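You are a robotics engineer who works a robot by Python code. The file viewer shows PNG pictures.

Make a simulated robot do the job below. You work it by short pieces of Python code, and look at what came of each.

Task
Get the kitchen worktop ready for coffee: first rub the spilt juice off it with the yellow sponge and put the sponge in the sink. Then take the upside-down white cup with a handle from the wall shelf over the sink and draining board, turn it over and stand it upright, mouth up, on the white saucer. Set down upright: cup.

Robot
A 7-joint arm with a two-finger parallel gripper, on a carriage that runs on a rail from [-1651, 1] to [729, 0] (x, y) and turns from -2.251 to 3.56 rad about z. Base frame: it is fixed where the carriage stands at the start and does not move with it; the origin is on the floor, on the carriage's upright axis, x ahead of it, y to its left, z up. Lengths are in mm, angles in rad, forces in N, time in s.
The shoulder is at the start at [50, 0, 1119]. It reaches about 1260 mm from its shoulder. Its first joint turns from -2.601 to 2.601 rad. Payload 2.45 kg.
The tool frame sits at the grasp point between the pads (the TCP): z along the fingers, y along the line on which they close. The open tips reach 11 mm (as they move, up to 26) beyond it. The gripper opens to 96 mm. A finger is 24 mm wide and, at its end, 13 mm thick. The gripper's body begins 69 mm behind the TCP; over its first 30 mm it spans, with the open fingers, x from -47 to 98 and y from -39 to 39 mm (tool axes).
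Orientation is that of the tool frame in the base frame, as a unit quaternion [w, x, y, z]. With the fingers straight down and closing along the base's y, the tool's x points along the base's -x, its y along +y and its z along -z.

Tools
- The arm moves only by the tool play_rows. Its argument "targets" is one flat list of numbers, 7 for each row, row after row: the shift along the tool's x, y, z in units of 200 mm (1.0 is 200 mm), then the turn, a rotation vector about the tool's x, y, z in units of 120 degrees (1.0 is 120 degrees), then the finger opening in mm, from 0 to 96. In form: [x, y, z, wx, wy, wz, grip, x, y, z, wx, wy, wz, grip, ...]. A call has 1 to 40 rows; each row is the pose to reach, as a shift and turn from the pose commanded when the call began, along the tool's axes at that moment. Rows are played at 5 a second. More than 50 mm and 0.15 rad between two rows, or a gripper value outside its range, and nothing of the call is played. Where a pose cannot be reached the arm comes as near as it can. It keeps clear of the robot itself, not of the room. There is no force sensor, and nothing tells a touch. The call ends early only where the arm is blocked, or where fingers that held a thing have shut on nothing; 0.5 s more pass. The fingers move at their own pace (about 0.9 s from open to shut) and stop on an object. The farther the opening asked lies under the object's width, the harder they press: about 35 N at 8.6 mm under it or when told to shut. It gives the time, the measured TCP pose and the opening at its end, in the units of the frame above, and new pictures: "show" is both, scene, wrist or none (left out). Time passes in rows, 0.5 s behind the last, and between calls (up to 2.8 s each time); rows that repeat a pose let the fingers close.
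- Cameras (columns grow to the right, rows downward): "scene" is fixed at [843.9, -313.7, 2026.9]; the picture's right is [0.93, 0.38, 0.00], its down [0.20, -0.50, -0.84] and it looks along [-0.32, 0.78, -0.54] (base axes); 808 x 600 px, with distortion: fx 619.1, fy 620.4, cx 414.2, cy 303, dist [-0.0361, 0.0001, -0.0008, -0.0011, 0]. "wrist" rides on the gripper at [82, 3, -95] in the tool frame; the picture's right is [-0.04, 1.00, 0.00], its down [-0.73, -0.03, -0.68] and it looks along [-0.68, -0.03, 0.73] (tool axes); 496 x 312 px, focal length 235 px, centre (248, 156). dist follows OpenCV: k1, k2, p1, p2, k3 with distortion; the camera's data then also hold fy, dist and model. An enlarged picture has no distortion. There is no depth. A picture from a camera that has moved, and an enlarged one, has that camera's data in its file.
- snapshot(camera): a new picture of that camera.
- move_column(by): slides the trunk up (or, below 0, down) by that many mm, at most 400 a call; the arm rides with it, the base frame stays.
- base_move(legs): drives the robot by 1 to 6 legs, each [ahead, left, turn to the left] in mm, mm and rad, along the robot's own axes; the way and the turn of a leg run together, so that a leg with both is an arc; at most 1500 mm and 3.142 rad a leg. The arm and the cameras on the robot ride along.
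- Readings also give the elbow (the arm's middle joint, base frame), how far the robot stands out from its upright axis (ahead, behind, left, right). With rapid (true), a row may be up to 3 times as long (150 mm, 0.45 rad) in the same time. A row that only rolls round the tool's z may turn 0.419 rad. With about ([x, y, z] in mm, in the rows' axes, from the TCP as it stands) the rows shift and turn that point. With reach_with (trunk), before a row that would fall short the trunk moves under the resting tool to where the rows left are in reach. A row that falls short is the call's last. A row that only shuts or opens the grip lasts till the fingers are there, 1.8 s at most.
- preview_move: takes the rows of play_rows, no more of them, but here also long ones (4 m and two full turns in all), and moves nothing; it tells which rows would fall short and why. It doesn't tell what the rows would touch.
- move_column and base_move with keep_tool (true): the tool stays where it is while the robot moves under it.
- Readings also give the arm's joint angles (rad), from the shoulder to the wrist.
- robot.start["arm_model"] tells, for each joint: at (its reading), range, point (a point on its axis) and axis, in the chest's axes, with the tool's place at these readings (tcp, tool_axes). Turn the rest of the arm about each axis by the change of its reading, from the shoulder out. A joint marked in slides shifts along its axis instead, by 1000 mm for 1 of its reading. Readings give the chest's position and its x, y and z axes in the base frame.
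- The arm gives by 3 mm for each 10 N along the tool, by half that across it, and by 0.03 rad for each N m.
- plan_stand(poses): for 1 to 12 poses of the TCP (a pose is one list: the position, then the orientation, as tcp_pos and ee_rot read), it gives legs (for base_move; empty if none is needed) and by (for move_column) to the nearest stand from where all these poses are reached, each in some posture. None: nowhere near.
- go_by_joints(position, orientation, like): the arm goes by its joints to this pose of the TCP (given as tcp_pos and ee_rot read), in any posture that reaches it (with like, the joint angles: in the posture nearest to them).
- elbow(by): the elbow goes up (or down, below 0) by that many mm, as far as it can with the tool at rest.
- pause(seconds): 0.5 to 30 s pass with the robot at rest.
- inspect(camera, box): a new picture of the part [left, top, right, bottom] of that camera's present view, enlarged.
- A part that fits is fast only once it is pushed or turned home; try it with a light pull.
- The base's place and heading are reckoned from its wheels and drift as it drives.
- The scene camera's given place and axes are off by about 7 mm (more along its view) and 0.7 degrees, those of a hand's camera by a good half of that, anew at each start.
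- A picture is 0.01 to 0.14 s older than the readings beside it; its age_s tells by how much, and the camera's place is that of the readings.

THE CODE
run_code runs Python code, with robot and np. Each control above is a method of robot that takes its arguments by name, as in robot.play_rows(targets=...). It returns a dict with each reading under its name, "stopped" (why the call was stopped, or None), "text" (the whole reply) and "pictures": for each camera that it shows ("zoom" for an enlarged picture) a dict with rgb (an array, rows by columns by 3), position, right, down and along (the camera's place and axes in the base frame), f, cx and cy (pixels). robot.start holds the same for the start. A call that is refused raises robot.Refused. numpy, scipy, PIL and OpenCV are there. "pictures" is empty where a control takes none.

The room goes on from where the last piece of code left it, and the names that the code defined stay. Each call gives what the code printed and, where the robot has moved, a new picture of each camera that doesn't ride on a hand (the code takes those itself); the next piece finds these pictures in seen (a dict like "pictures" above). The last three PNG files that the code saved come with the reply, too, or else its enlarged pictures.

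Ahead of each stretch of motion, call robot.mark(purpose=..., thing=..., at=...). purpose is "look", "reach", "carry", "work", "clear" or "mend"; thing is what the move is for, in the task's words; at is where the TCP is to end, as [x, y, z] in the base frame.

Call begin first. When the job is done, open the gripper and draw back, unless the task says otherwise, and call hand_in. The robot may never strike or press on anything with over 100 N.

Request:
begin()

```text
The code runs in /workdir/runs/start0.
time_s: 0.0
tcp_pos: [711.2, 268.0, 999.9]
ee_rot: [0.0, 0.0, 1.0, 0.0]
opening: 95.9
joint angles: [-0.386, 1.707, 0.131, 0.131, 0.0, -1.707, 0.386]
elbow: [617.2, 231.6, 1204.3]
trunk travel left (down, up): [-624.0, 86.0]
robot x, y, heading: [2.8, -1.9, 0.005]
stands out: [939.0, 1861.0, 338.0, 218.0]
chest position: [-0.2, 0.2, 1118.7]
chest axes: [[1.0, 0.0, 0.0], [0.0, 1.0, 0.0], [0.0, 0.0, 1.0]]
at 0 s; pictures: scene
```

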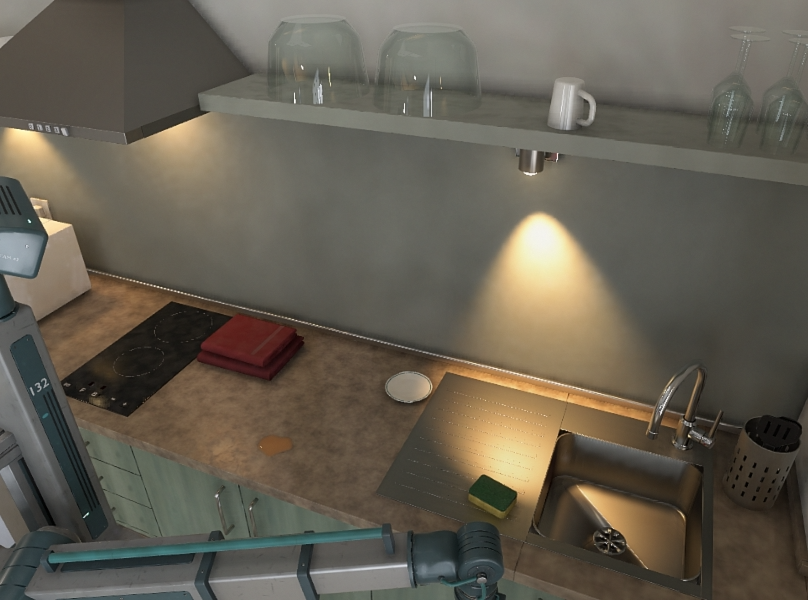

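```python
import json
s=robot.start
for k,v in s.items():
    if k not in('pictures','text'): print(k,v)
for c,p in s['pictures'].items():
    print(c,{k:v for k,v in p.items() if k!='rgb'})
from PIL import Image
z1=robot.inspect(camera='scene',box=[520,50,630,150])
z2=robot.inspect(camera='scene',box=[440,450,550,540])
w=robot.snapshot(camera='wrist')
print(z1['text'],{k:v for k,v in z1['pictures']['zoom'].items() if k!='rgb'})
Image.fromarray(z1['pictures']['zoom']['rgb']).save('a.png')
Image.fromarray(z2['pictures']['zoom']['rgb']).save('b.png')
Image.fromarray(w['pictures']['wrist']['rgb']).save('c.png')
```

```text
stopped None
time_s 0.0
tcp_pos [711.2, 268.0, 999.9]
ee_rot [0.0, 0.0, 1.0, 0.0]
opening 95.9
joint angles [-0.386, 1.707, 0.131, 0.131, 0.0, -1.707, 0.386]
elbow [617.2, 231.6, 1204.3]
trunk travel left (down, up) [-624.0, 86.0]
robot x, y, heading [2.8, -1.9, 0.005]
stands out [939.0, 1861.0, 338.0, 218.0]
chest position [-0.2, 0.2, 1118.7]
chest axes [[1.0, 0.0, 0.0], [0.0, 1.0, 0.0], [0.0, 0.0, 1.0]]
arm_model {'at': [-0.38502, 1.70623, 0.13055, 0.13055, -0.00017, -1.70623, 0.38502], 'range': [[-2.56563, 2.56563], [0.66323, 2.40855], [0.0, 0.29671], [0.0, 0.29671], [-2.86234, 2.86234], [-2.00713, 2.00713], [-3.00197, 3.00197]], 'point': [[50.0, 0.0, -130.0], [50.0, 0.0, 0.0], [482.1, 175.1, 63.5], [620.4, 231.1, 83.9], [620.4, 231.1, 83.9], [712.2, 268.3, 97.4], [712.2, 268.3, 32.4]], 'axis': [[0.0, 0.0, -1.0], [0.3755, -0.9268, 0.0], [0.9183, 0.3721, 0.135], [0.9183, 0.3721, 0.135], [0.9183, 0.3721, 0.135], [0.3755, -0.9268, 0.0001], [0.0, -0.0001, -1.0]], 'slides': [False, False, True, True, False, False, False], 'tcp': [712.2, 268.3, -119.2], 'tool_axes': [[-1.0, 0.0, 0.0], [0.0, 1.0, -0.0001], [0.0, -0.0001, -1.0]]}
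scene {'position': array([ 843.9, -313.7, 2026.9]), 'right': array([0.9265, 0.3764, 0.    ]), 'down': array([ 0.202 , -0.4973, -0.8437]), 'along': array([-0.3176,  0.7817, -0.5367]), 'f': 619.1, 'cx': 414.2, 'cy': 303.0, 'fy': 620.4, 'dist': array([-0.0361,  0.0001, -0.0008, -0.0011,  0.    ]), 'model': 'radial', 'age_s': 0.056}
wrist {'position': array([ 629.2,  272.7, 1093.5]), 'right': array([ 4.000e-02,  9.992e-01, -2.000e-04]), 'down': array([ 0.7338, -0.0292,  0.6788]), 'along': array([ 0.6782, -0.0273, -0.7344]), 'f': 234.6, 'cx': 248.0, 'cy': 156.0, 'age_s': 0.036}
5.91 times; it has an f, cx and cy of its own {'position': array([ 843.9, -313.7, 2026.9]), 'right': array([0.9265, 0.3764, 0.    ]), 'down': array([ 0.202 , -0.4973, -0.8437]), 'along': array([-0.3176,  0.7817, -0.5367]), 'f': 3661.0, 'cx': -555.9, 'cy': 1508.4, 'age_s': 0.056}
at 0 s; pictures: a.png, b.png, c.png
```

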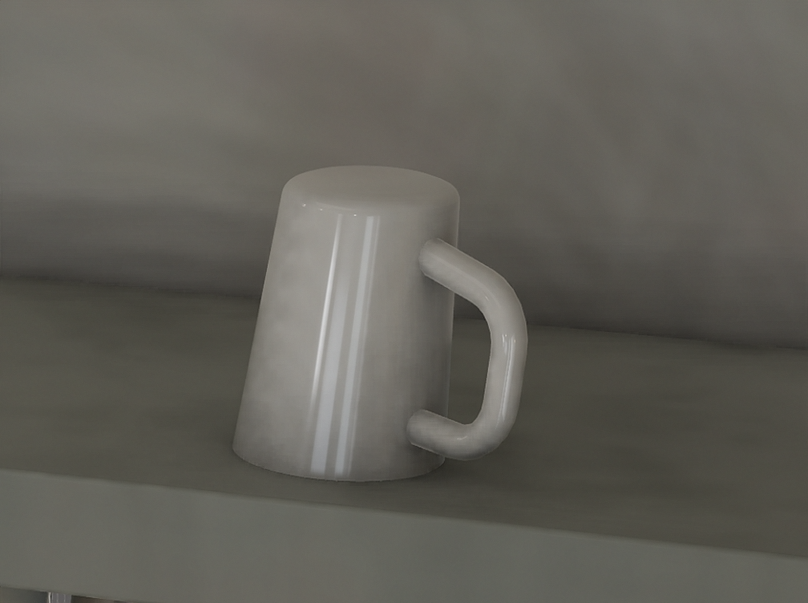

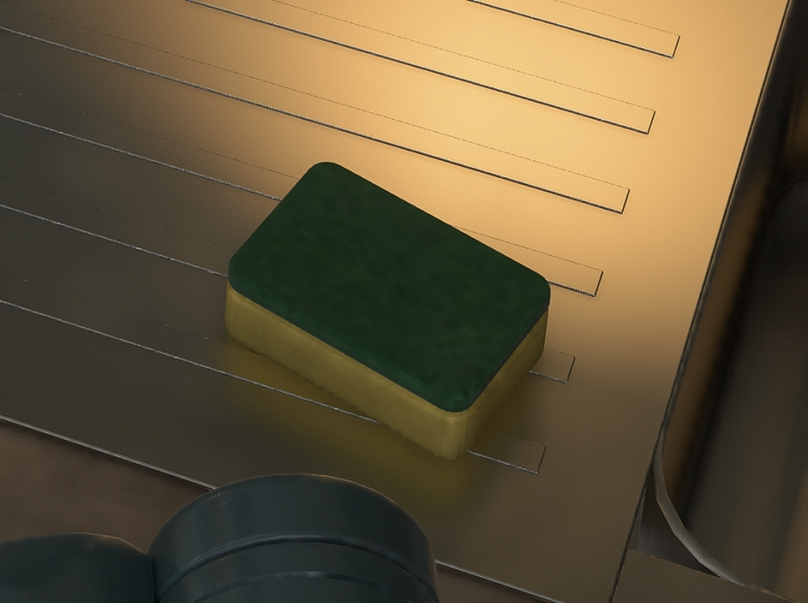

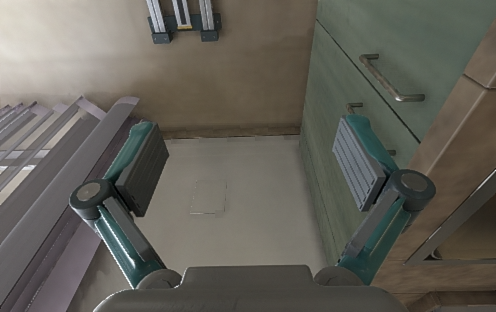

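```python
import cv2
from scipy.spatial.transform import Rotation as Rot
def save(p,n,sc=1):
    im=Image.fromarray(p['rgb'])
    if sc!=1: im=im.resize((int(im.width*sc),int(im.height*sc)),Image.LANCZOS)
    im.save(n)
def zoom(cam,box,n=None):
    p=robot.inspect(camera=cam,box=box)['pictures']['zoom']
    if n: save(p,n)
    return p
def ray(p,u,v):
    fy=p.get('fy',p['f'])
    if p.get('dist') is not None:
        K=np.array([[p['f'],0,p['cx']],[0,fy,p['cy']],[0,0,1]])
        x,y=cv2.undistortPoints(np.array([[[u,v]]],float),K,np.array(p['dist']))[0,0]
    else:
        x,y=(u-p['cx'])/p['f'],(v-p['cy'])/fy
    d=x*np.array(p['right'])+y*np.array(p['down'])+np.array(p['along'])
    return np.array(p['position'],float),d/np.linalg.norm(d)
def onz(p,u,v,z):
    o,d=ray(p,u,v); return o+d*(z-o[2])/d[2]
def ony(p,u,v,y):
    o,d=ray(p,u,v); return o+d*(y-o[1])/d[1]
def proj(p,P):
    P=np.atleast_2d(P)-np.array(p['position'])
    c=np.stack([P@np.array(p['right']),P@np.array(p['down']),P@np.array(p['along'])],1)
    fy=p.get('fy',p['f'])
    K=np.array([[p['f'],0,p['cx']],[0,fy,p['cy']],[0,0,1.]])
    d=np.array(p['dist']) if p.get('dist') is not None else np.zeros(5)
    return cv2.projectPoints(c.astype(float),np.zeros(3),np.zeros(3),K,d)[0][:,0]
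def tri(rays):
    A=np.zeros((3,3));b=np.zeros(3)
    for o,d in rays:
        M=np.eye(3)-np.outer(d,d);A+=M;b+=M@o
    X=np.linalg.solve(A,b)
    return X,[float(np.linalg.norm(np.cross(X-o,d))) for o,d in rays]
np.set_printoptions(precision=3,suppress=True)
S0=s['pictures']['scene'];W0=w['pictures']['wrist']
Zcup=z1['pictures']['zoom'];Zsp=z2['pictures']['zoom']
Zspill=zoom('scene',[210,400,340,497],'a.png')
Zsau=zoom('scene',[350,340,480,437],'b.png')
Zsink=zoom('scene',[480,390,760,600],'c.png')
```

```text
at 0 s; pictures: a.png, b.png, c.png
```

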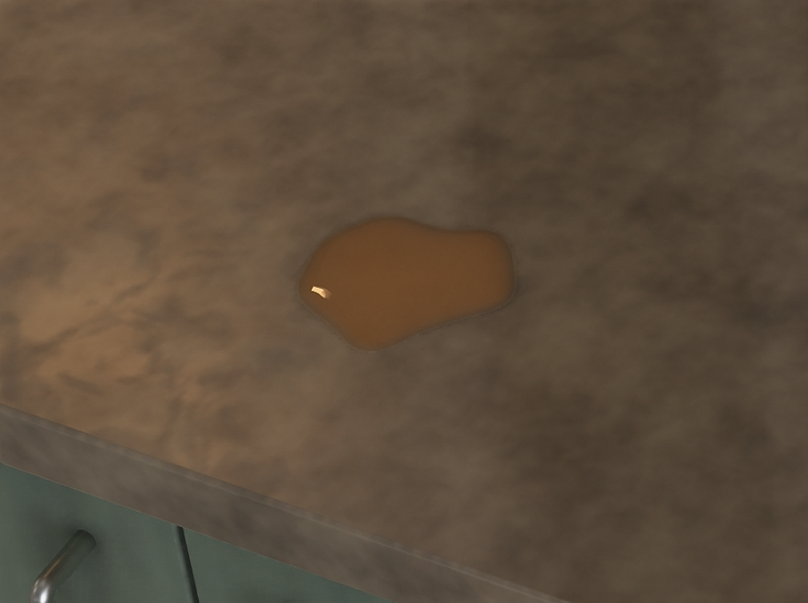

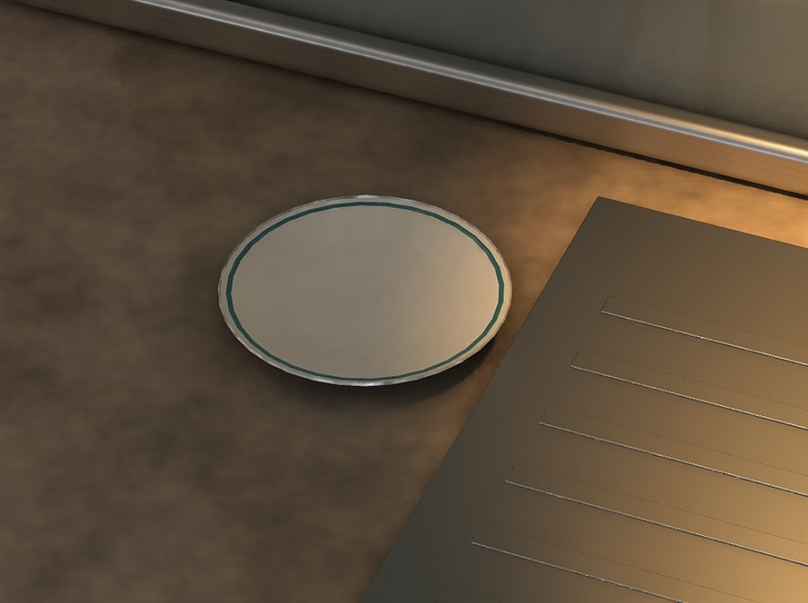

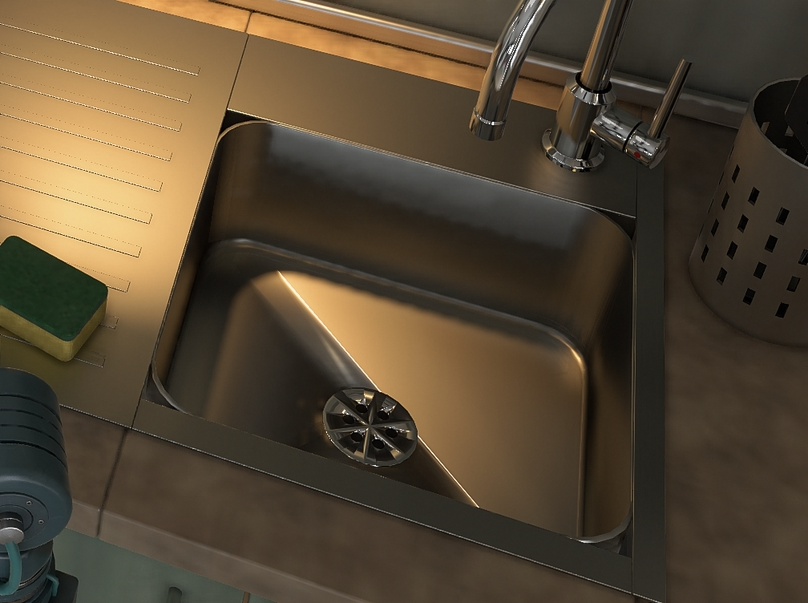

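```python
Zw1=zoom('wrist',[376,20,496,130],'a.png')
Zw2=zoom('wrist',[376,200,496,312],'b.png')
Zs3=zoom('scene',[660,500,808,600],'c.png')
for z in (850,900):
    print(z,[onz(S0,u,v,z) for u,v in [(275,445),(408,387),(492,492),(609,541),(515,572),(378,493)]])
```

```text
850 [array([ 70.426, 624.699, 850.   ]), array([302.507, 970.744, 850.   ]), array([638.641, 688.501, 850.   ]), array([919.633, 651.595, 850.   ]), array([744.197, 499.462, 850.   ]), array([386.002, 583.146, 850.   ])]
900 [array([103.287, 584.832, 900.   ]), array([325.508, 916.175, 900.   ]), array([647.361, 645.923, 900.   ]), array([916.416, 610.585, 900.   ]), array([748.433, 464.915, 900.   ]), array([405.456, 545.044, 900.   ])]
at 0 s; pictures: a.png, b.png, c.png
```

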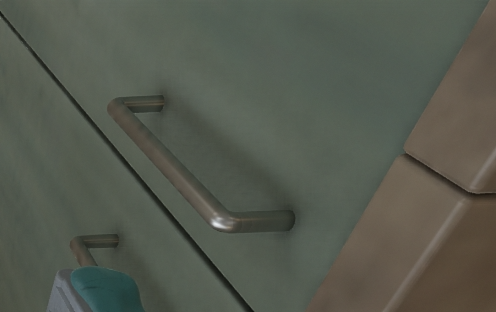

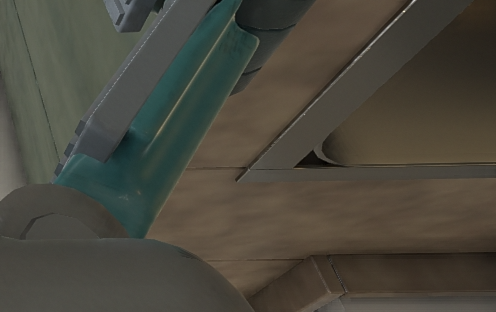

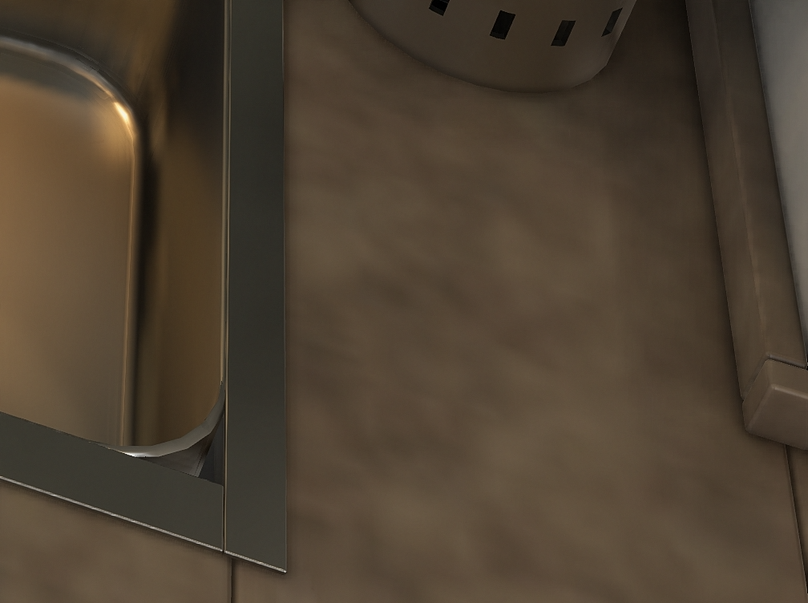

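```python
print(tri([ray(Zs3,286,573),ray(Zw2,236,181)]))
print(tri([ray(Zs3,223,486),ray(Zw2,294,168)]))
print(tri([ray(Zsink,102,513),ray(Zw1,470,194)]))
print(tri([ray(Zsink,97,537),ray(Zw1,404,152)]))
```

```text
(array([1125.479,  558.249,  890.899]), [8.205929788526669, 8.205929788526545])
(array([1102.559,  587.342,  891.745]), [9.065689315365466, 9.065689315365693])
(array([742.78 , 482.102, 887.709]), [8.84807557195683, 8.848075571956858])
(array([742.451, 484.146, 854.127]), [8.080646637297058, 8.080646637296953])
at 0 s; pictures: none, as the robot has not moved
```

```python
zc=890
print('wall strip foot',onz(Zsau,100,20,zc),onz(Zsau,808,195,zc))
print('front edge',onz(Zspill,0,405,zc),onz(Zspill,560,598,zc),onz(Zsink,102,513,zc))
print('board',onz(Zsau,599,197,zc),onz(Zsau,362,600,zc),onz(Zsink,246,35,zc),onz(Zsink,131,428,zc),onz(Zs3,286,573,zc))
print('sink',[onz(Zsink,u,v,zc) for u,v in[(229,109),(637,217),(633,558),(141,399)]])
for yw in (1070,1090,1110):
    a=ony(Zcup,0,278,yw);b=ony(Zcup,808,350,yw);z=(a[2]+b[2])/2
    print(yw,a,b,'front',onz(Zcup,0,470,z),onz(Zcup,808,556,z),'cup',onz(Zcup,233,448,z),onz(Zcup,340,481,z),onz(Zcup,446,455,z))
Zsh=zoom('scene',[440,20,808,220],'a.png')
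Zsh2=zoom('scene',[100,0,400,220],'b.png')
Zarm=zoom('scene',[380,480,540,600],'c.png')
```

```text
wall strip foot [ 120.026 1070.619  890.   ] [ 489.205 1070.471  890.   ]
front edge [-13.593 474.204 890.   ] [240.289 474.933 890.   ] [747.258 470.865 890.   ]
board [ 398.676 1032.082  890.   ] [396.607 747.005 890.   ] [ 749.787 1030.229  890.   ] [750.006 549.181 890.   ] [1126.684  548.984  890.   ]
sink [array([753.851, 921.321, 890.   ]), array([1106.434,  922.082,  890.   ]), array([1105.538,  578.351,  890.   ]), array([751.081, 577.684, 890.   ])]
1070 [ 507.179 1070.    1678.706] [ 797.297 1070.    1681.078] front [ 570.615  829.683 1679.892] [ 816.57   836.342 1679.892] cup [ 634.431  881.498 1679.892] [ 673.178  858.734 1679.892] [ 699.674  899.669 1679.892]
1090 [ 502.312 1090.    1673.673] [ 796.624 1090.    1676.08 ] front [ 566.665  846.209 1674.877] [ 816.175  852.965 1674.877] cup [ 631.403  898.773 1674.877] [ 670.711  875.68  1674.877] [ 697.589  917.207 1674.877]
1110 [ 497.445 1110.    1668.64 ] [ 795.95  1110.    1671.081] front [ 562.715  862.736 1669.861] [ 815.78   869.587 1669.861] cup [ 628.376  916.048 1669.861] [ 668.243  892.626 1669.861] [ 695.504  934.745 1669.861]
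at 0 s; pictures: a.png, b.png, c.png
```

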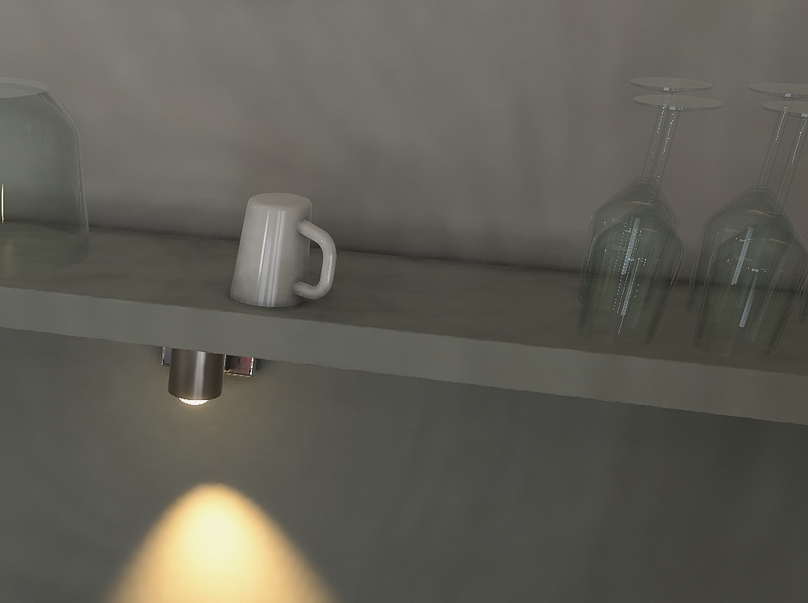

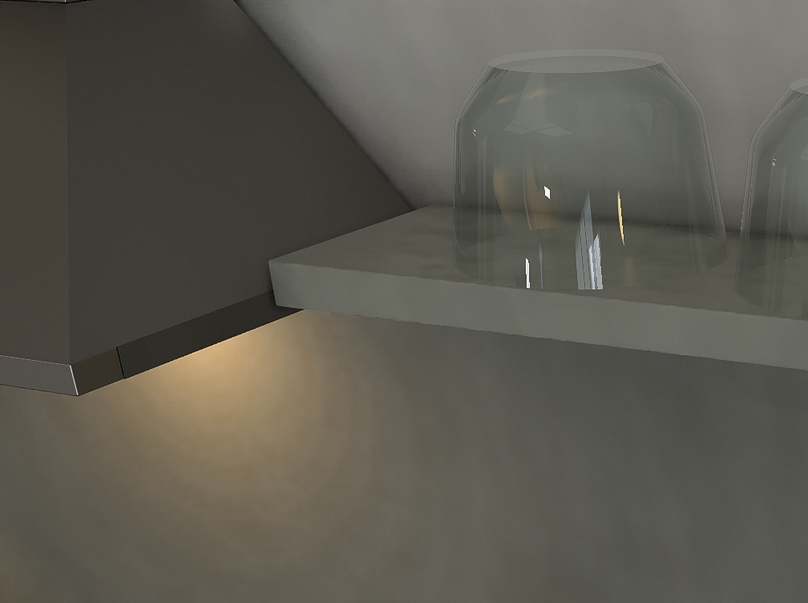

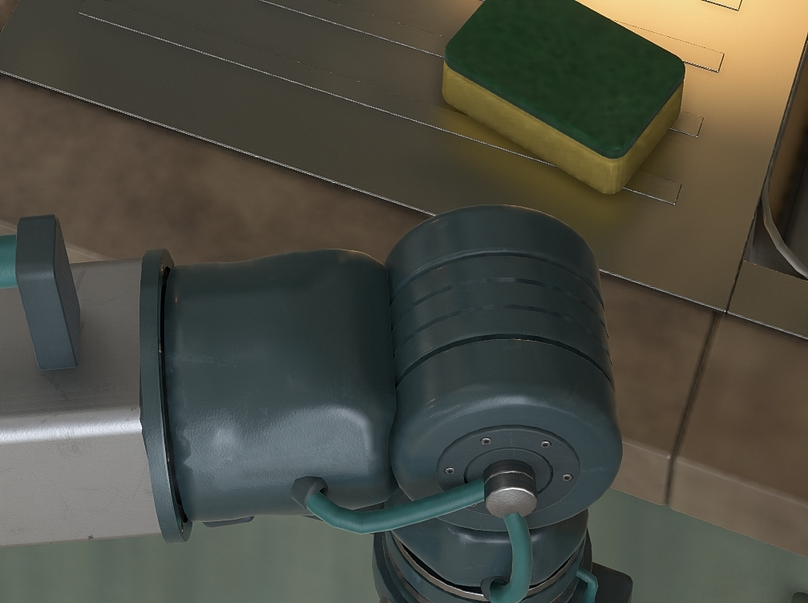

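```python
def crop(p,box,n,sc=3,gamma=1.0,stretch=False):
    a=p['rgb'][box[1]:box[3],box[0]:box[2]].astype(float)
    if stretch:
        lo,hi=np.percentile(a,0.5),np.percentile(a,99.8);a=np.clip((a-lo)/(hi-lo),0,1)*255
    a=(255*(a/255)**gamma).astype(np.uint8)
    Image.fromarray(a).resize((int(a.shape[1]*sc),int(a.shape[0]*sc)),Image.BICUBIC).save(n)
crop(Zcup,[210,150,550,500],'a.png',3,stretch=True)
crop(Zsp,[200,140,580,480],'b.png',2.5,0.7)
b=onz(Zsp,455,459,893); print('bottom corner',b)
o,d=ray(Zsp,458,412); t=np.dot(b[:2]-o[:2],d[:2])/np.dot(d[:2],d[:2]); print('top corner',o+t*d)
C=np.array([onz(Zsp,u,v,923) for u,v in[(322,155),(558,283),(462,420),(220,278)]]);print(C,C.mean(0))
for i in range(4):
    e=C[(i+1)%4]-C[i];print(np.linalg.norm(e),np.degrees(np.arctan2(e[1],e[0])))
SP=np.array([onz(Zspill,u,v,890) for u,v in[(300,288),(325,238),(385,215),(450,228),(500,233),(517,270),(510,302),(440,325),(370,351),(335,330)]]);print(SP,SP.mean(0))
```

```text
bottom corner [689.443 588.191 893.   ]
top corner [688.634 588.051 916.494]
[[616.296 671.657 923.   ]
 [707.013 647.438 923.   ]
 [691.601 580.156 923.   ]
 [599.863 606.217 923.   ]] [653.693 626.367 923.   ]
93.89470026147137 -14.947508290503665
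69.02451311051425 -102.90207265265487
95.36749541210959 164.14144629356068
67.4716369568549 75.9041551728858
[[ 59.794 571.93  890.   ]
 [ 53.152 599.744 890.   ]
 [ 68.777 620.444 890.   ]
 [ 98.002 624.18  890.   ]
 [118.791 629.513 890.   ]
 [136.487 613.965 890.   ]
 [143.304 597.478 890.   ]
 [123.834 575.956 890.   ]
 [105.533 553.357 890.   ]
 [ 86.123 557.701 890.   ]] [ 99.38  594.427 890.   ]
at 0 s; pictures: a.png, b.png
```

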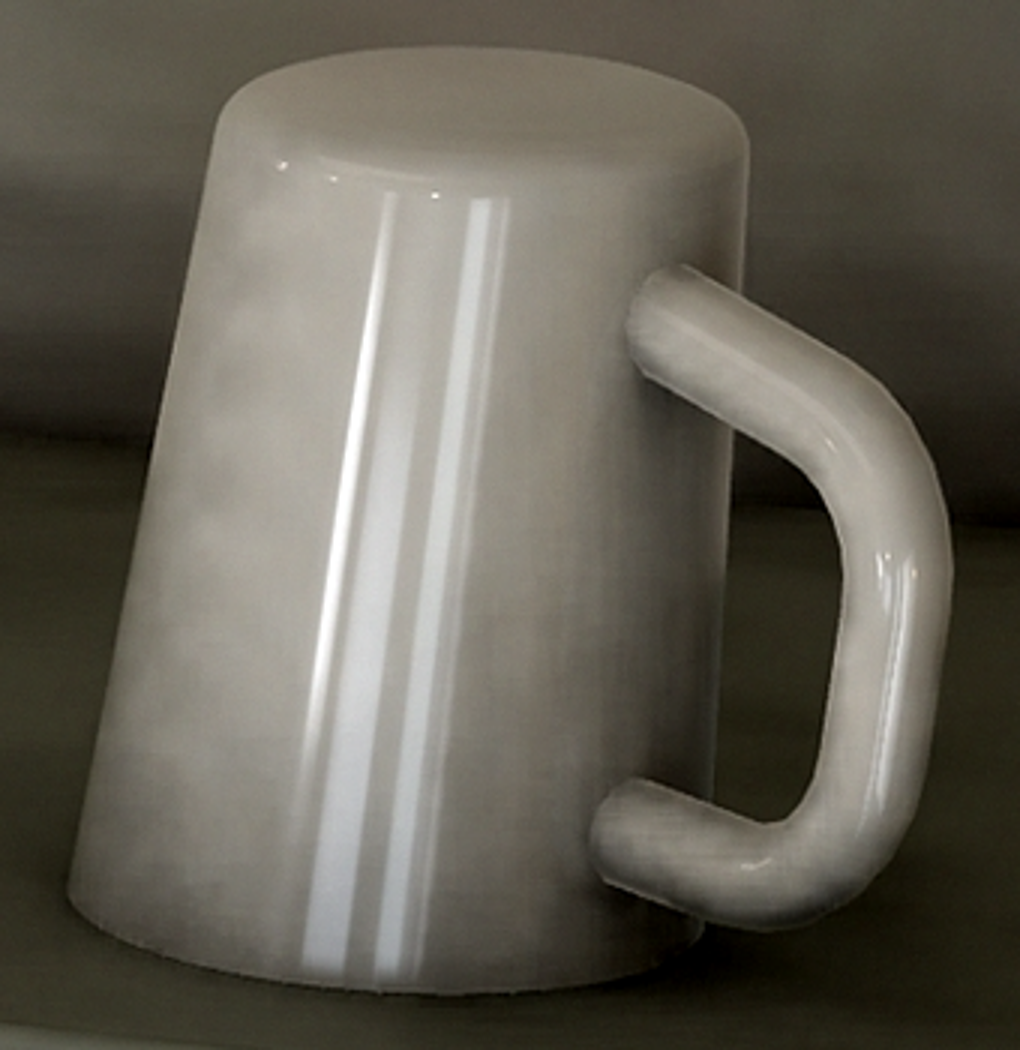

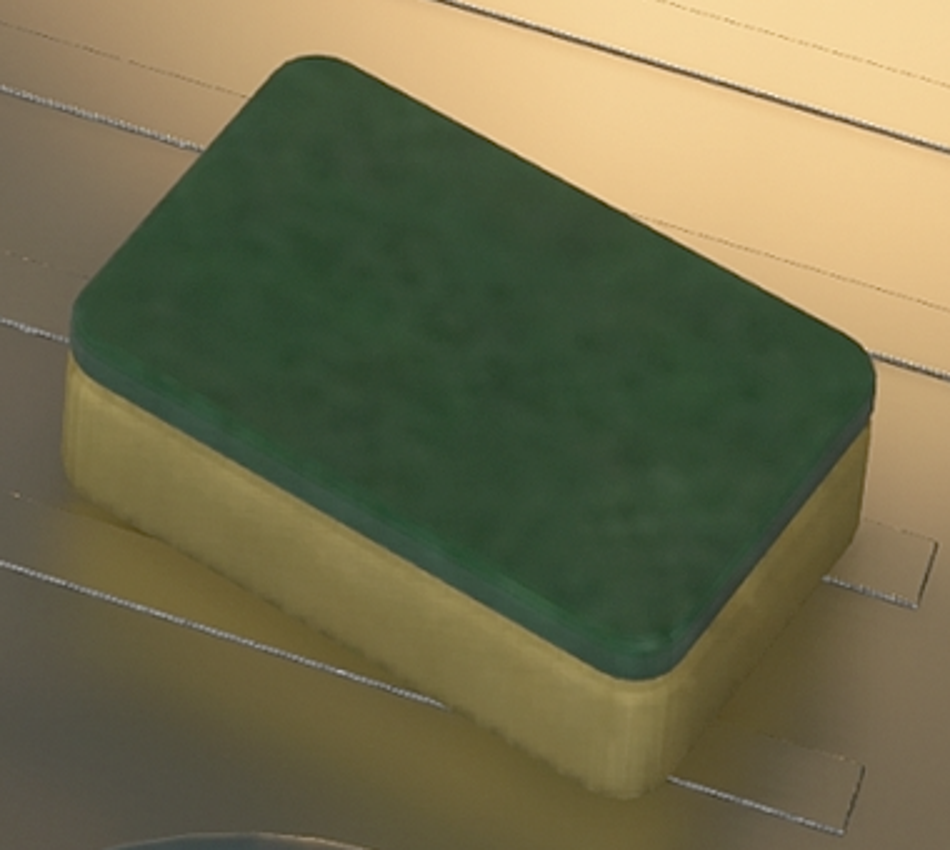

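```python
from scipy.spatial.transform import Slerp
def q2R(q): return Rot.from_quat([q[1],q[2],q[3],q[0]])
def R2q(R):
    q=R.as_quat();return [float(q[3]),float(q[0]),float(q[1]),float(q[2])]
DOWN=q2R([0,0,1,0])
def Rdown(yaw): return Rot.from_euler('z',yaw,degrees=True)*DOWN
cmd={'p':np.array(s['tcp_pos'],float),'R':q2R(s['ee_rot']),'g':96.}
last=s
def rows_of(poses):
    out=[]
    for p,R,g in poses:
        out+=list(cmd['R'].inv().apply(np.array(p)-cmd['p'])/200)+list((cmd['R'].inv()*R).as_rotvec()/np.radians(120))+[float(g)]
    return [float(x) for x in out]
def path(wps,vmax=45,wmax=0.135,blend=40,ramp=2.0,start=None):
    # polyline through wps with rounded corners, trapezoid timing
    W=[start or (cmd['p'],cmd['R'],cmd['g'])]+[(np.array(p,float),R,g) for p,R,g in wps]
    L=[max(np.linalg.norm(b[0]-a[0])/vmax,(a[1].inv()*b[1]).magnitude()/wmax,1e-3) for a,b in zip(W,W[1:])]
    T=np.r_[0,np.cumsum(L)];sl=Slerp(T,Rot.concatenate([x[1] for x in W]))
    P=np.array([x[0] for x in W]);G=[x[2] for x in W]
    lin=lambda t:np.array([np.interp(t,T,P[:,k]) for k in range(3)])
    def pos(t):
        for i in range(1,len(W)-1):
            b=min(blend/vmax,L[i-1]/2,L[i]/2)
            if abs(t-T[i])<b:
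                u=(t-T[i]+b)/(2*b);return (1-u)**2*lin(T[i]-b)+2*u*(1-u)*P[i]+u*u*lin(T[i]+b)
        return lin(t)
    n=max(2,int(np.ceil(T[-1]+ramp)))
    tt=np.linspace(0,n,n*50+1);v=np.minimum(1,np.minimum(tt,n-tt)/max(ramp,1e-3));c=np.cumsum(v);c=c/c[-1]*T[-1]
    ts=np.clip(c[50::50],0,T[-1])
    return [(pos(t),sl(t),float(np.interp(t,T,G))) for t in ts]
def rep(r):
    global last;last=r
    print('t',r['time_s'],'stop',r['stopped'],'tcp',r['tcp_pos'],'err',np.array(r['tcp_pos'])-cmd['p'],'rot err',np.degrees((q2R(r['ee_rot'])*cmd['R'].inv()).as_rotvec()),'open',r['opening'],'q',r['joint angles'],'chest',r['chest position'])
def play(poses,show=None,**kw):
    assert len(poses)<=40,len(poses)
    if show: kw['show']=show
    r=robot.play_rows(targets=rows_of(poses),**kw)
    cmd.update(p=np.array(poses[-1][0],float),R=poses[-1][1],g=poses[-1][2])
    rep(r)
    if r['stopped']: print(r['text'])
    return r
robot.mark(purpose='reach',thing='yellow sponge',at=[654,628,922])
r=play(path([((654,628,1000),Rdown(-15),96)]),show='wrist')
print(r['text'])
W1=r['pictures']['wrist'];save(W1,'a.png',2)
Zg1=zoom('scene',[400,310,620,540],'b.png')
```

```text
t 2.9 stop None tcp [655.6, 628.0, 1000.1] err [1.6 0.  0.1] rot err [-0.326  0.159 -0.061] open 95.9 q [-0.803, 1.684, 0.209, 0.209, 0.0, -1.688, 1.066] chest [-0.2, 0.2, 1118.7]
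time_s: 2.9
tcp_pos: [655.6, 628.0, 1000.1]
ee_rot: [-0.001, 0.131, 0.991, -0.003]
opening: 95.9
joint angles: [-0.803, 1.684, 0.209, 0.209, 0.0, -1.688, 1.066]
elbow: [588.1, 556.5, 1205.5]
joints allow a turn about the tool's z of: [1.92, -4.014]
trunk travel left (down, up): [-624.0, 86.0]
robot x, y, heading: [2.8, -1.9, 0.005]
stands out: [939.0, 1861.0, 696.0, 219.0]
chest position: [-0.2, 0.2, 1118.7]
chest axes: [[1.0, 0.0, 0.0], [0.0, 1.0, 0.0], [0.0, 0.0, 1.0]]
at 3 s; pictures: scene, a.png, b.png
```

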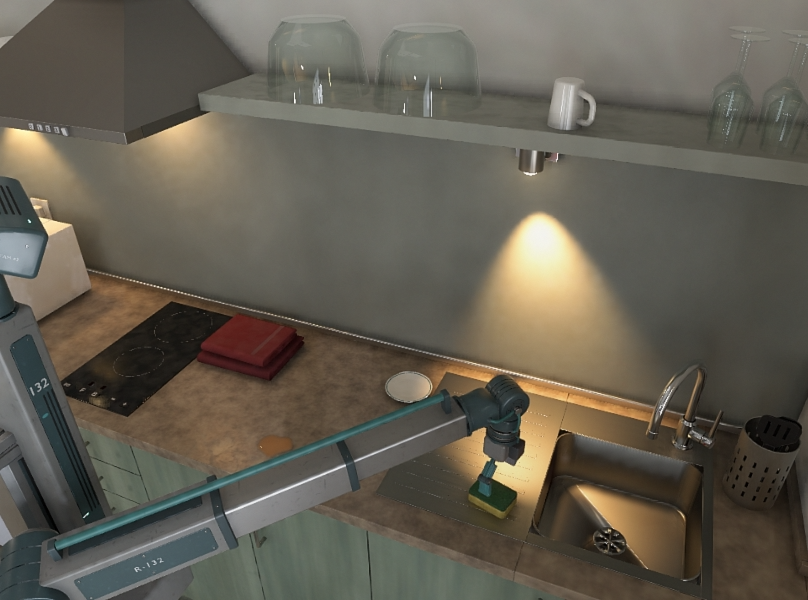

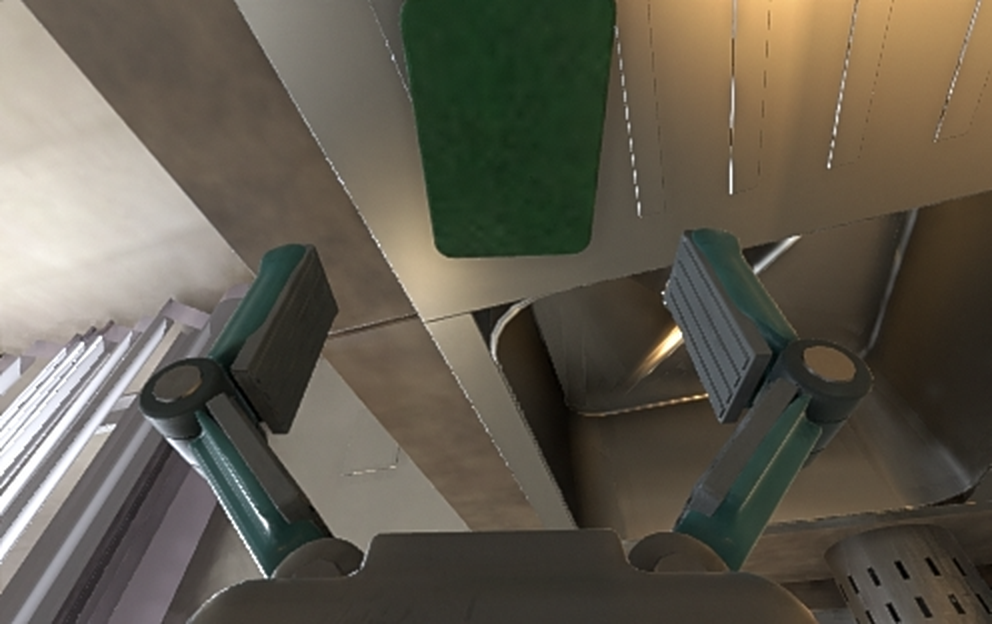

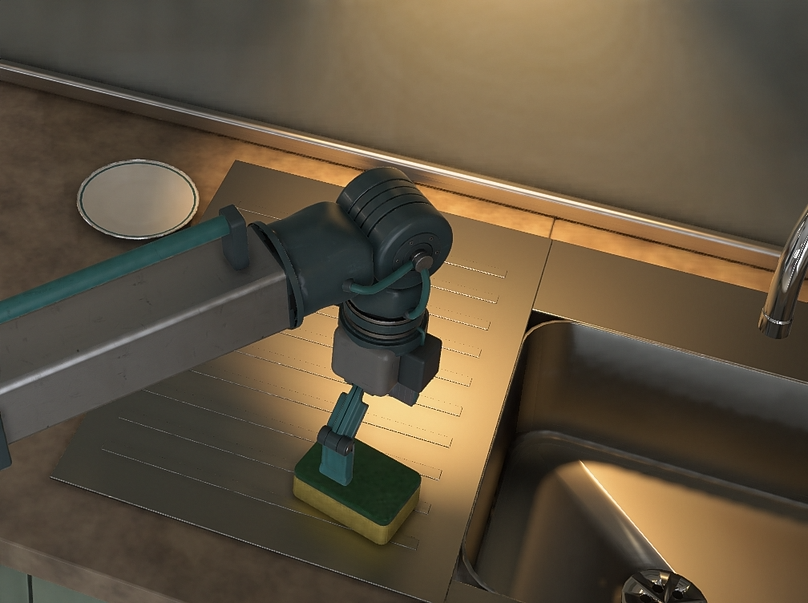

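```python
Zg2=zoom('scene',[435,405,570,505],'a.png')
Zw3=zoom('wrist',[150,100,310,200]);save(Zw3,'b.png',2)
Zw4=zoom('wrist',[300,30,496,154]);save(Zw4,'c.png',2)
Rm=q2R(last['ee_rot']);pm=np.array(last['tcp_pos'])
for t in [(12,-61,11),(-12,-61,11),(82,3,-95),(0,0,-216.6),(-47,0,-69)]:
    print(t,proj(Zg2,pm+Rm.apply(t)))
print(tri([ray(Zsink,131,428),ray(W1,212,161)]))
print(tri([ray(Zsink,102,513),ray(W1,163,168),ray(Zw1,470,194)]))
print(tri([ray(W1,163,168),ray(Zw1,470,194)]))
```

```text
(12, -61, 11) [[248.363 486.687]]
(-12, -61, 11) [[305.65  518.854]]
(82, 3, -95) [[196.618  86.218]]
(0, 0, -216.6) [[416.054 -76.415]]
(-47, 0, -69) [[498.032 301.335]]
(array([751.339, 550.233, 890.582]), [1.7936352230755355, 1.7936352230757773])
(array([744.788, 484.07 , 887.09 ]), [9.384842719526315, 3.8818180104458966, 8.769358515414938])
(array([741.392, 489.775, 892.919]), [2.4486942487919, 2.448694248791678])
at 3 s; pictures: a.png, b.png, c.png
```

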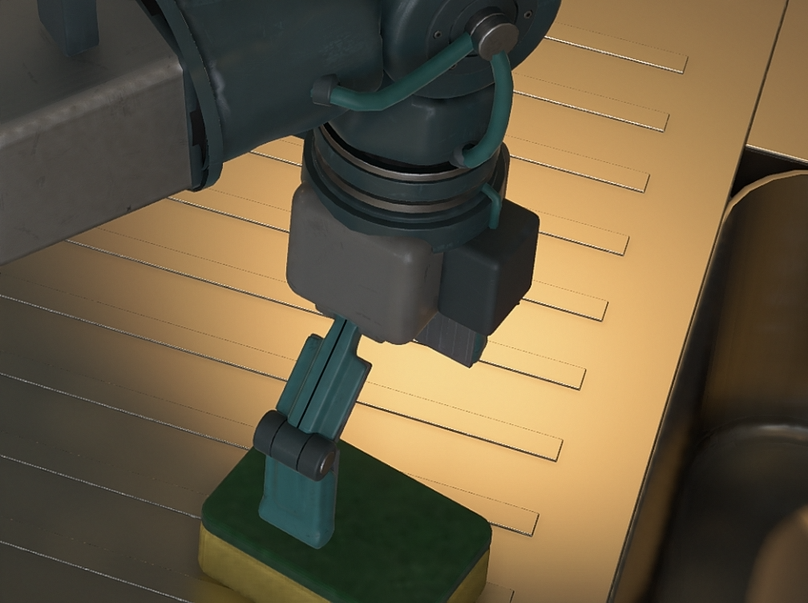

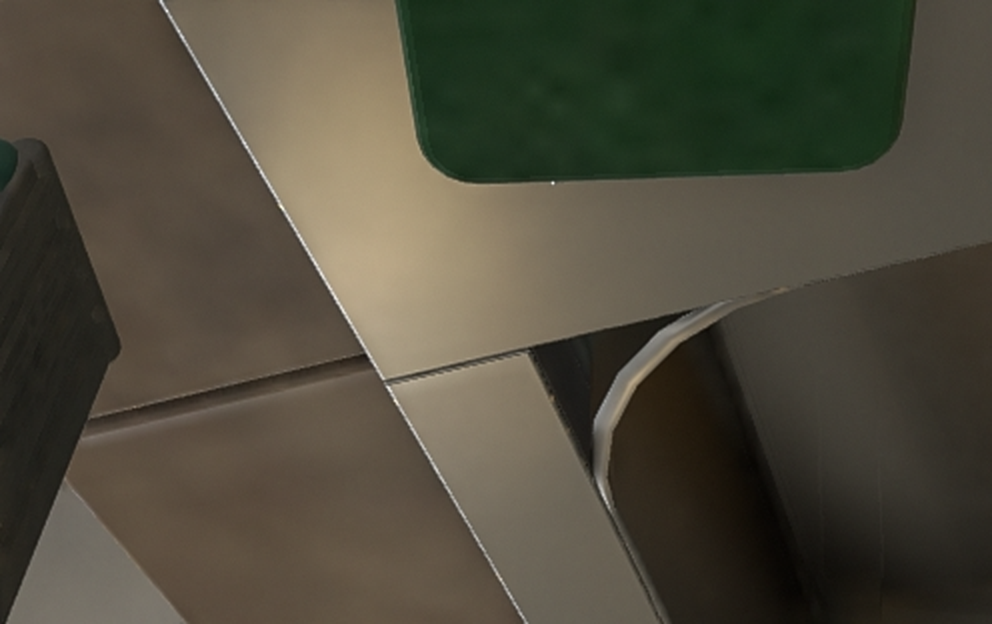

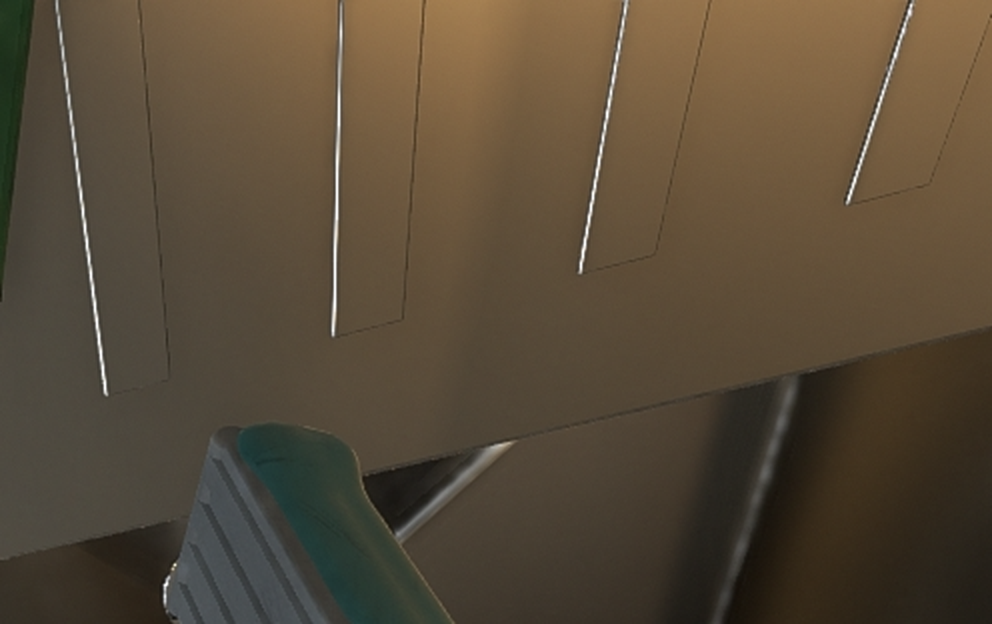

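```python
from scipy.optimize import least_squares
def is_scene(p): return abs(p['position'][2]-2026.9)<1
def corr(p,x):
    c=x[:6] if is_scene(p) else x[6:12]
    A=np.stack([p['right'],p['down'],p['along']],1)
    B=A@Rot.from_rotvec(c[3:]).as_matrix()
    q=dict(p);q.update(position=np.array(p['position'])+A@c[:3],right=B[:,0],down=B[:,1],along=B[:,2]);return q
OBS={'p1':[(Zsink,131,428),(Zw3,193,191.5)],'p2':[(Zsp,628,549),(Zw3,265,174.5)],
'r3':[(Zsp,596,295),(Zw4,53,197.5)],'r4':[(Zsp,623,212),(Zw4,166.5,168)],'r5':[(Zsp,648,133),(Zw4,290,136.5)],'r6':[(Zsp,673,57),(Zw4,423.5,102)],
'p3':[(Zs3,286,573),(Zw2,236,181)],'p4':[(Zs3,223,486),(Zw2,294,168)],'p5':[(Zarm,671,452),(Zw1,470,194),(W1,163,168)],'p6':[(Zarm,667,503),(Zw1,404,152)]}
PLANE={'p1':0,'p2':0,'r3':1,'r4':1,'r5':1,'r6':1,'p3':0,'p4':0}
KN=[(Zg2,258,517,pm+Rm.apply((12,-60,10.5)),1.5),(Zg2,318,550,pm+Rm.apply((-12,-60,10.5)),1.5),
    (Zw3,22,69,pm+Rm.apply((11,-48,11)),1.5),(Zw4,107,213,pm+Rm.apply((11,48,11)),1.5),(Zw3,61,176,pm+Rm.apply((-11,-48,11)),1.5),(Zw4,81,301,pm+Rm.apply((-11,48,11)),1.5)]
def BA():
    names=list(OBS)
    def f(x):
        res=list(x[:3]/[5,5,8])+list(x[3:6]/0.009)+list(x[6:9]/[3,3,4])+list(x[9:12]/0.005)
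        for i,n in enumerate(names):
            X=x[13+3*i:16+3*i]
            for p,u,v in OBS[n]:
                o,d=ray(corr(p,x),u,v);sg=1.0 if is_scene(p) else 0.7+0.004*np.linalg.norm(X-o)
                res+=list(np.cross(X-o,d)/sg)
            if n in PLANE: res.append((X[2]-PLANE[n]-x[12])/0.5)
        for p,u,v,X,sg in KN:
            o,d=ray(corr(p,x),u,v);res+=list(np.cross(X-o,d)/sg)
        return np.array(res)
    x0=np.r_[np.zeros(12),892,np.concatenate([tri([ray(*o) for o in OBS[n]])[0] for n in names])]
    so=least_squares(f,x0,x_scale='jac');x=so.x
    sd=np.sqrt(np.diag(np.linalg.inv(so.jac.T@so.jac)))
    print('cost',so.cost,'scene',x[:3],np.degrees(x[3:6]),'wrist',x[6:9],np.degrees(x[9:12]),'board z',x[12],sd[12])
    for i,n in enumerate(names): print(n,x[13+3*i:16+3*i],np.round(tri([ray(corr(p,x),u,v) for p,u,v in OBS[n]])[1],1))
    print([round(float(np.linalg.norm(np.cross(X-ray(corr(p,x),u,v)[0],ray(corr(p,x),u,v)[1]))),1) for p,u,v,X,sg in KN])
    return x
XC=BA()
cc=lambda p:corr(p,XC)
print(tri([ray(cc(Zsp),558,283),ray(cc(Zw3),448,85)]),tri([ray(cc(Zsp),462,410),ray(cc(Zw3),212,93)]))
for z in (925,930):
    print([onz(cc(W1),u/2,v/2,z) for u,v in [(402,20),(436,240),(592,235),(616,10)]])
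    C=np.array([onz(cc(Zsp),u,v,z) for u,v in[(322,155),(558,280),(462,410),(220,272)]]);print(C,C.mean(0))
```

```text
cost 6.5870927871274665 scene [ 0.425 -1.223  4.644] [ 0.312 -0.222 -0.374] wrist [-0.565 -1.668  2.538] [-0.071 -0.061  0.296] board z 898.8961253897378 1.5732141551468501
p1 [744.518 556.026 898.94 ] [0.2 0.2]
p2 [745.079 584.362 898.91 ] [0.4 0.4]
r3 [710.296 681.766 899.92 ] [0.4 0.4]
r4 [710.15  722.052 899.905] [0.3 0.3]
r5 [709.823 762.143 899.901] [0.1 0.1]
r6 [709.733 802.344 899.897] [0.3 0.3]
p3 [1119.56   558.94   898.845] [0.7 0.7]
p4 [1097.412  587.746  898.851] [0.1 0.1]
p5 [739.966 487.876 891.05 ] [1.9 0.8 2.5]
p6 [740.556 486.926 858.148] [0.6 0.6]
[0.2, 1.0, 1.5, 1.5, 1.4, 0.7]
(array([700.728, 654.343, 931.194]), [0.258081721773618, 0.25808172177334343]) (array([684.562, 591.446, 930.287]), [0.35235958809556567, 0.35235958809573786])
[array([599.223, 614.254, 925.   ]), array([678.068, 592.945, 925.   ]), array([695.639, 657.181, 925.   ]), array([616.608, 678.039, 925.   ])]
[[608.972 683.772 925.   ]
 [699.745 661.335 925.   ]
 [684.062 596.074 925.   ]
 [592.228 620.174 925.   ]] [646.252 640.339 925.   ]
[array([598.573, 615.382, 930.   ]), array([675.081, 594.704, 930.   ]), array([692.132, 657.036, 930.   ]), array([615.443, 677.276, 930.   ])]
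[[610.033 679.26  930.   ]
 [700.394 656.925 930.   ]
 [684.782 591.96  930.   ]
 [593.366 615.951 930.   ]] [647.144 636.024 930.   ]
at 3 s; pictures: none, as the robot has not moved
```

```python
robot.mark(purpose='reach',thing='yellow sponge',at=[645.5,636,930])
P=path([((645.5,636,960),Rdown(-15),92),((645.5,636,930),Rdown(-15),84)],vmax=25,ramp=1.5)
P+=[(P[-1][0],P[-1][1],52)]
r=play(P,show='wrist')
W2=r['pictures']['wrist'];save(W2,'a.png',2)
Zg3=zoom('scene',[425,430,560,530],'b.png')
```

```text
t 5.0 stop None tcp [646.6, 635.2, 932.4] err [ 1.1 -0.8  2.4] rot err [-0.129 -0.099 -0.174] open 53.3 q [-0.817, 1.604, 0.206, 0.206, -0.003, -1.604, 1.08] chest [-0.3, 0.1, 1118.8]
at 5 s; pictures: scene, a.png, b.png
```

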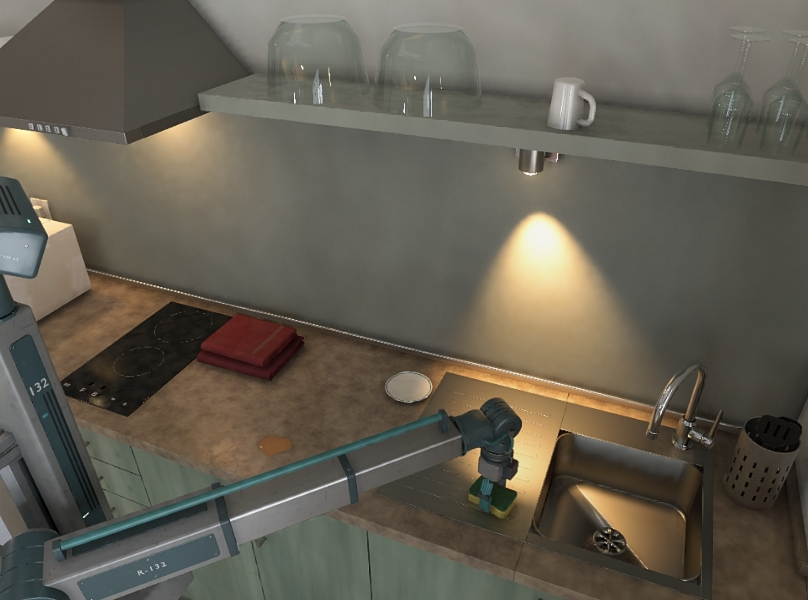

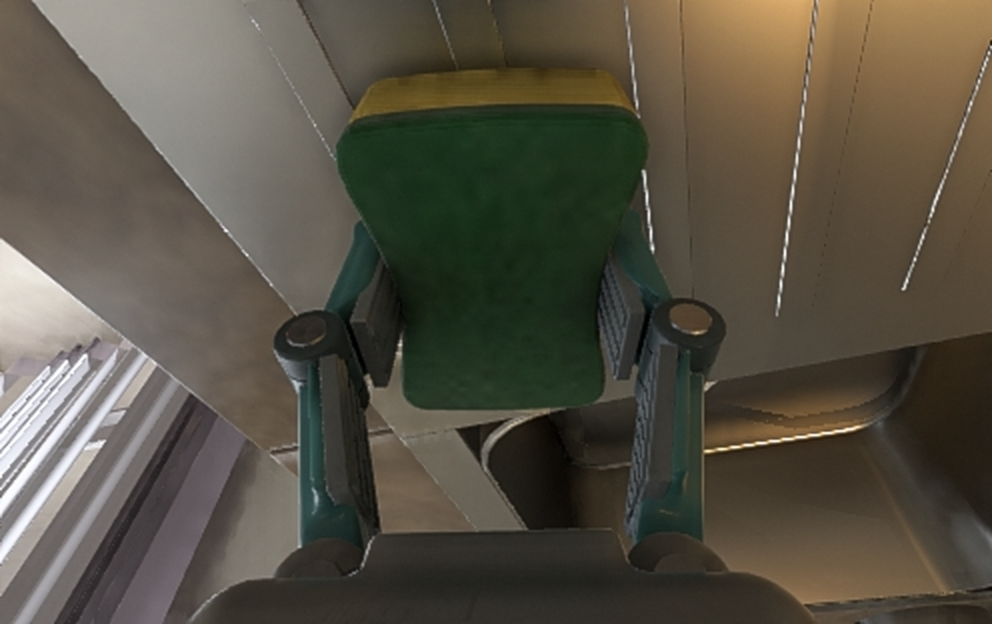

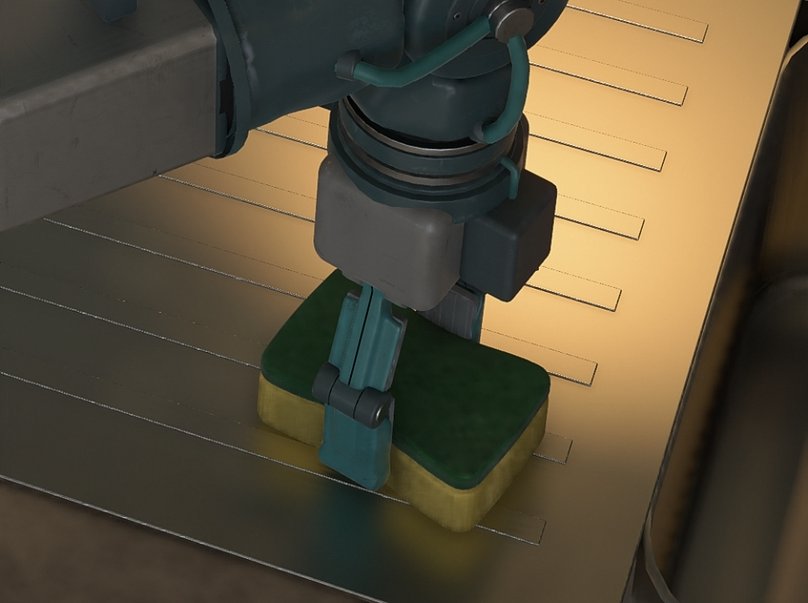

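```python
def tool_of(r): return np.array(r['tcp_pos']),q2R(r['ee_rot'])
def ontool(p,u,v,r,ax,val):
    pm,Rm=tool_of(r);o,d=ray(cc(p),u,v);o=Rm.inv().apply(o-pm);d=Rm.inv().apply(d);return o+d*(val-o[ax])/d[ax]
rG=last
print('tips',ontool(Zg3,320,460,rG,1,-38.6),ontool(Zg3,375,492,rG,1,-38.6))
print('sponge bottom',ontool(Zg3,300,447,rG,1,-30),ontool(Zg3,430,520,rG,1,-31))
print('sponge wrist top/bottom',ontool(W2,246,55,rG,0,47),ontool(W2,246,34,rG,0,47))
for nm,u,v in [('pad rear L',370,322),('link pad L front',352,372),('link pad L rear',352,497),('pad rear R',632,312),('link R f',660,345),('link R r',650,490),('joint L',306,331),('joint R',690,319)]:
    print(nm,ontool(W2,u/2,v/2,rG,0,12))
print('palm',ontool(W2,376/2,535/2,rG,2,-69),ontool(W2,614/2,530/2,rG,2,-69))
OBS['p1'].append((W2,400/2,436/2));OBS['p2'].append((W2,457/2,428/2));OBS['r4'].append((W2,778/2,316/2));OBS['r5'].append((W2,903/2,290/2))
XC=BA()
SP=np.array([onz(cc(Zspill),u,v,897) for u,v in[(300,288),(325,238),(385,215),(450,228),(500,233),(517,270),(510,302),(440,325),(370,351),(335,330)]]);print(SP,SP.mean(0))
print('towel',[onz(cc(S0),u,v,897) for u,v in [(198,362),(270,380),(304,345)]],'hob',onz(cc(S0),127,416,897))
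```

```text
tips [ 10.99 -38.6   24.24] [-13.172 -38.6    24.09 ]
sponge bottom [ 24.726 -30.     35.205] [-33.008 -31.     32.126]
sponge wrist top/bottom [47.     1.575  9.14 ] [47.     1.536 38.342]
pad rear L [ 12.    -27.022 -16.878]
link pad L front [ 12.    -27.876 -31.062]
link pad L rear [ 12.    -22.175 -56.754]
pad rear R [ 12.     30.365 -16.619]
link R f [ 12.     33.828 -26.576]
link R r [ 12.     24.458 -56.839]
joint L [ 12.    -40.654 -19.011]
joint R [ 12.     42.006 -19.407]
palm [ 27.655 -12.677 -69.   ] [ 27.518  14.652 -69.   ]
cost 7.171880308497487 scene [ 0.082 -1.153  4.567] [ 0.32  -0.198 -0.348] wrist [-0.541 -1.694  2.575] [-0.08  -0.073  0.265] board z 898.6939335796948 1.360130723857155
p1 [744.323 556.039 898.697] [0.6 0.7 1. ]
p2 [745.069 584.576 898.682] [0.3 0.7 0.5]
r3 [710.359 681.858 899.728] [0.4 0.4]
r4 [710.307 722.348 899.729] [0.1 0.6 0.6]
r5 [710.004 762.422 899.733] [0.3 0.2 0.5]
r6 [709.843 802.511 899.695] [0.2 0.2]
p3 [1119.61   558.813  898.641] [0.6 0.6]
p4 [1097.475  587.64   898.648] [0.2 0.2]
p5 [739.939 487.818 891.05 ] [1.9 0.9 2.6]
p6 [740.509 486.924 858.056] [0.5 0.5]
[0.2, 1.0, 1.5, 1.5, 1.4, 0.7]
[[ 56.206 575.752 897.   ]
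 [ 49.293 603.577 897.   ]
 [ 64.642 624.433 897.   ]
 [ 93.726 628.381 897.   ]
 [114.39  633.872 897.   ]
 [132.185 618.408 897.   ]
 [139.146 601.93  897.   ]
 [119.966 580.229 897.   ]
 [101.966 557.462 897.   ]
 [ 82.585 561.68  897.   ]] [ 95.41  598.572 897.   ]
towel [array([-308.413,  797.263,  897.   ]), array([-63.092, 809.723, 897.   ]), array([-61.681, 994.57 , 897.   ])] hob [-330.273  532.495  897.   ]
at 5 s; pictures: none, as the robot has not moved
```

```python
robot.mark(purpose='carry',thing='yellow sponge',at=[178,596,926])
P=path([((645.5,636,975),Rdown(-15),45),((178,596,975),Rdown(90),45),((178,596,926),Rdown(90),45)],ramp=3)
r=play(P,show='wrist')
W3=r['pictures']['wrist'];save(W3,'a.png',2)
Zg4=zoom('scene',[240,375,375,475],'b.png');rG4=r
```

```text
t 9.4 stop None tcp [178.4, 597.2, 928.2] err [0.4 1.2 2.2] rot err [ 0.081 -0.243 -0.243] open 46.7 q [-1.36, 1.611, 0.075, 0.075, -0.003, -1.613, -0.208] chest [-0.3, -0.2, 1118.8]
at 9 s; pictures: scene, a.png, b.png
```

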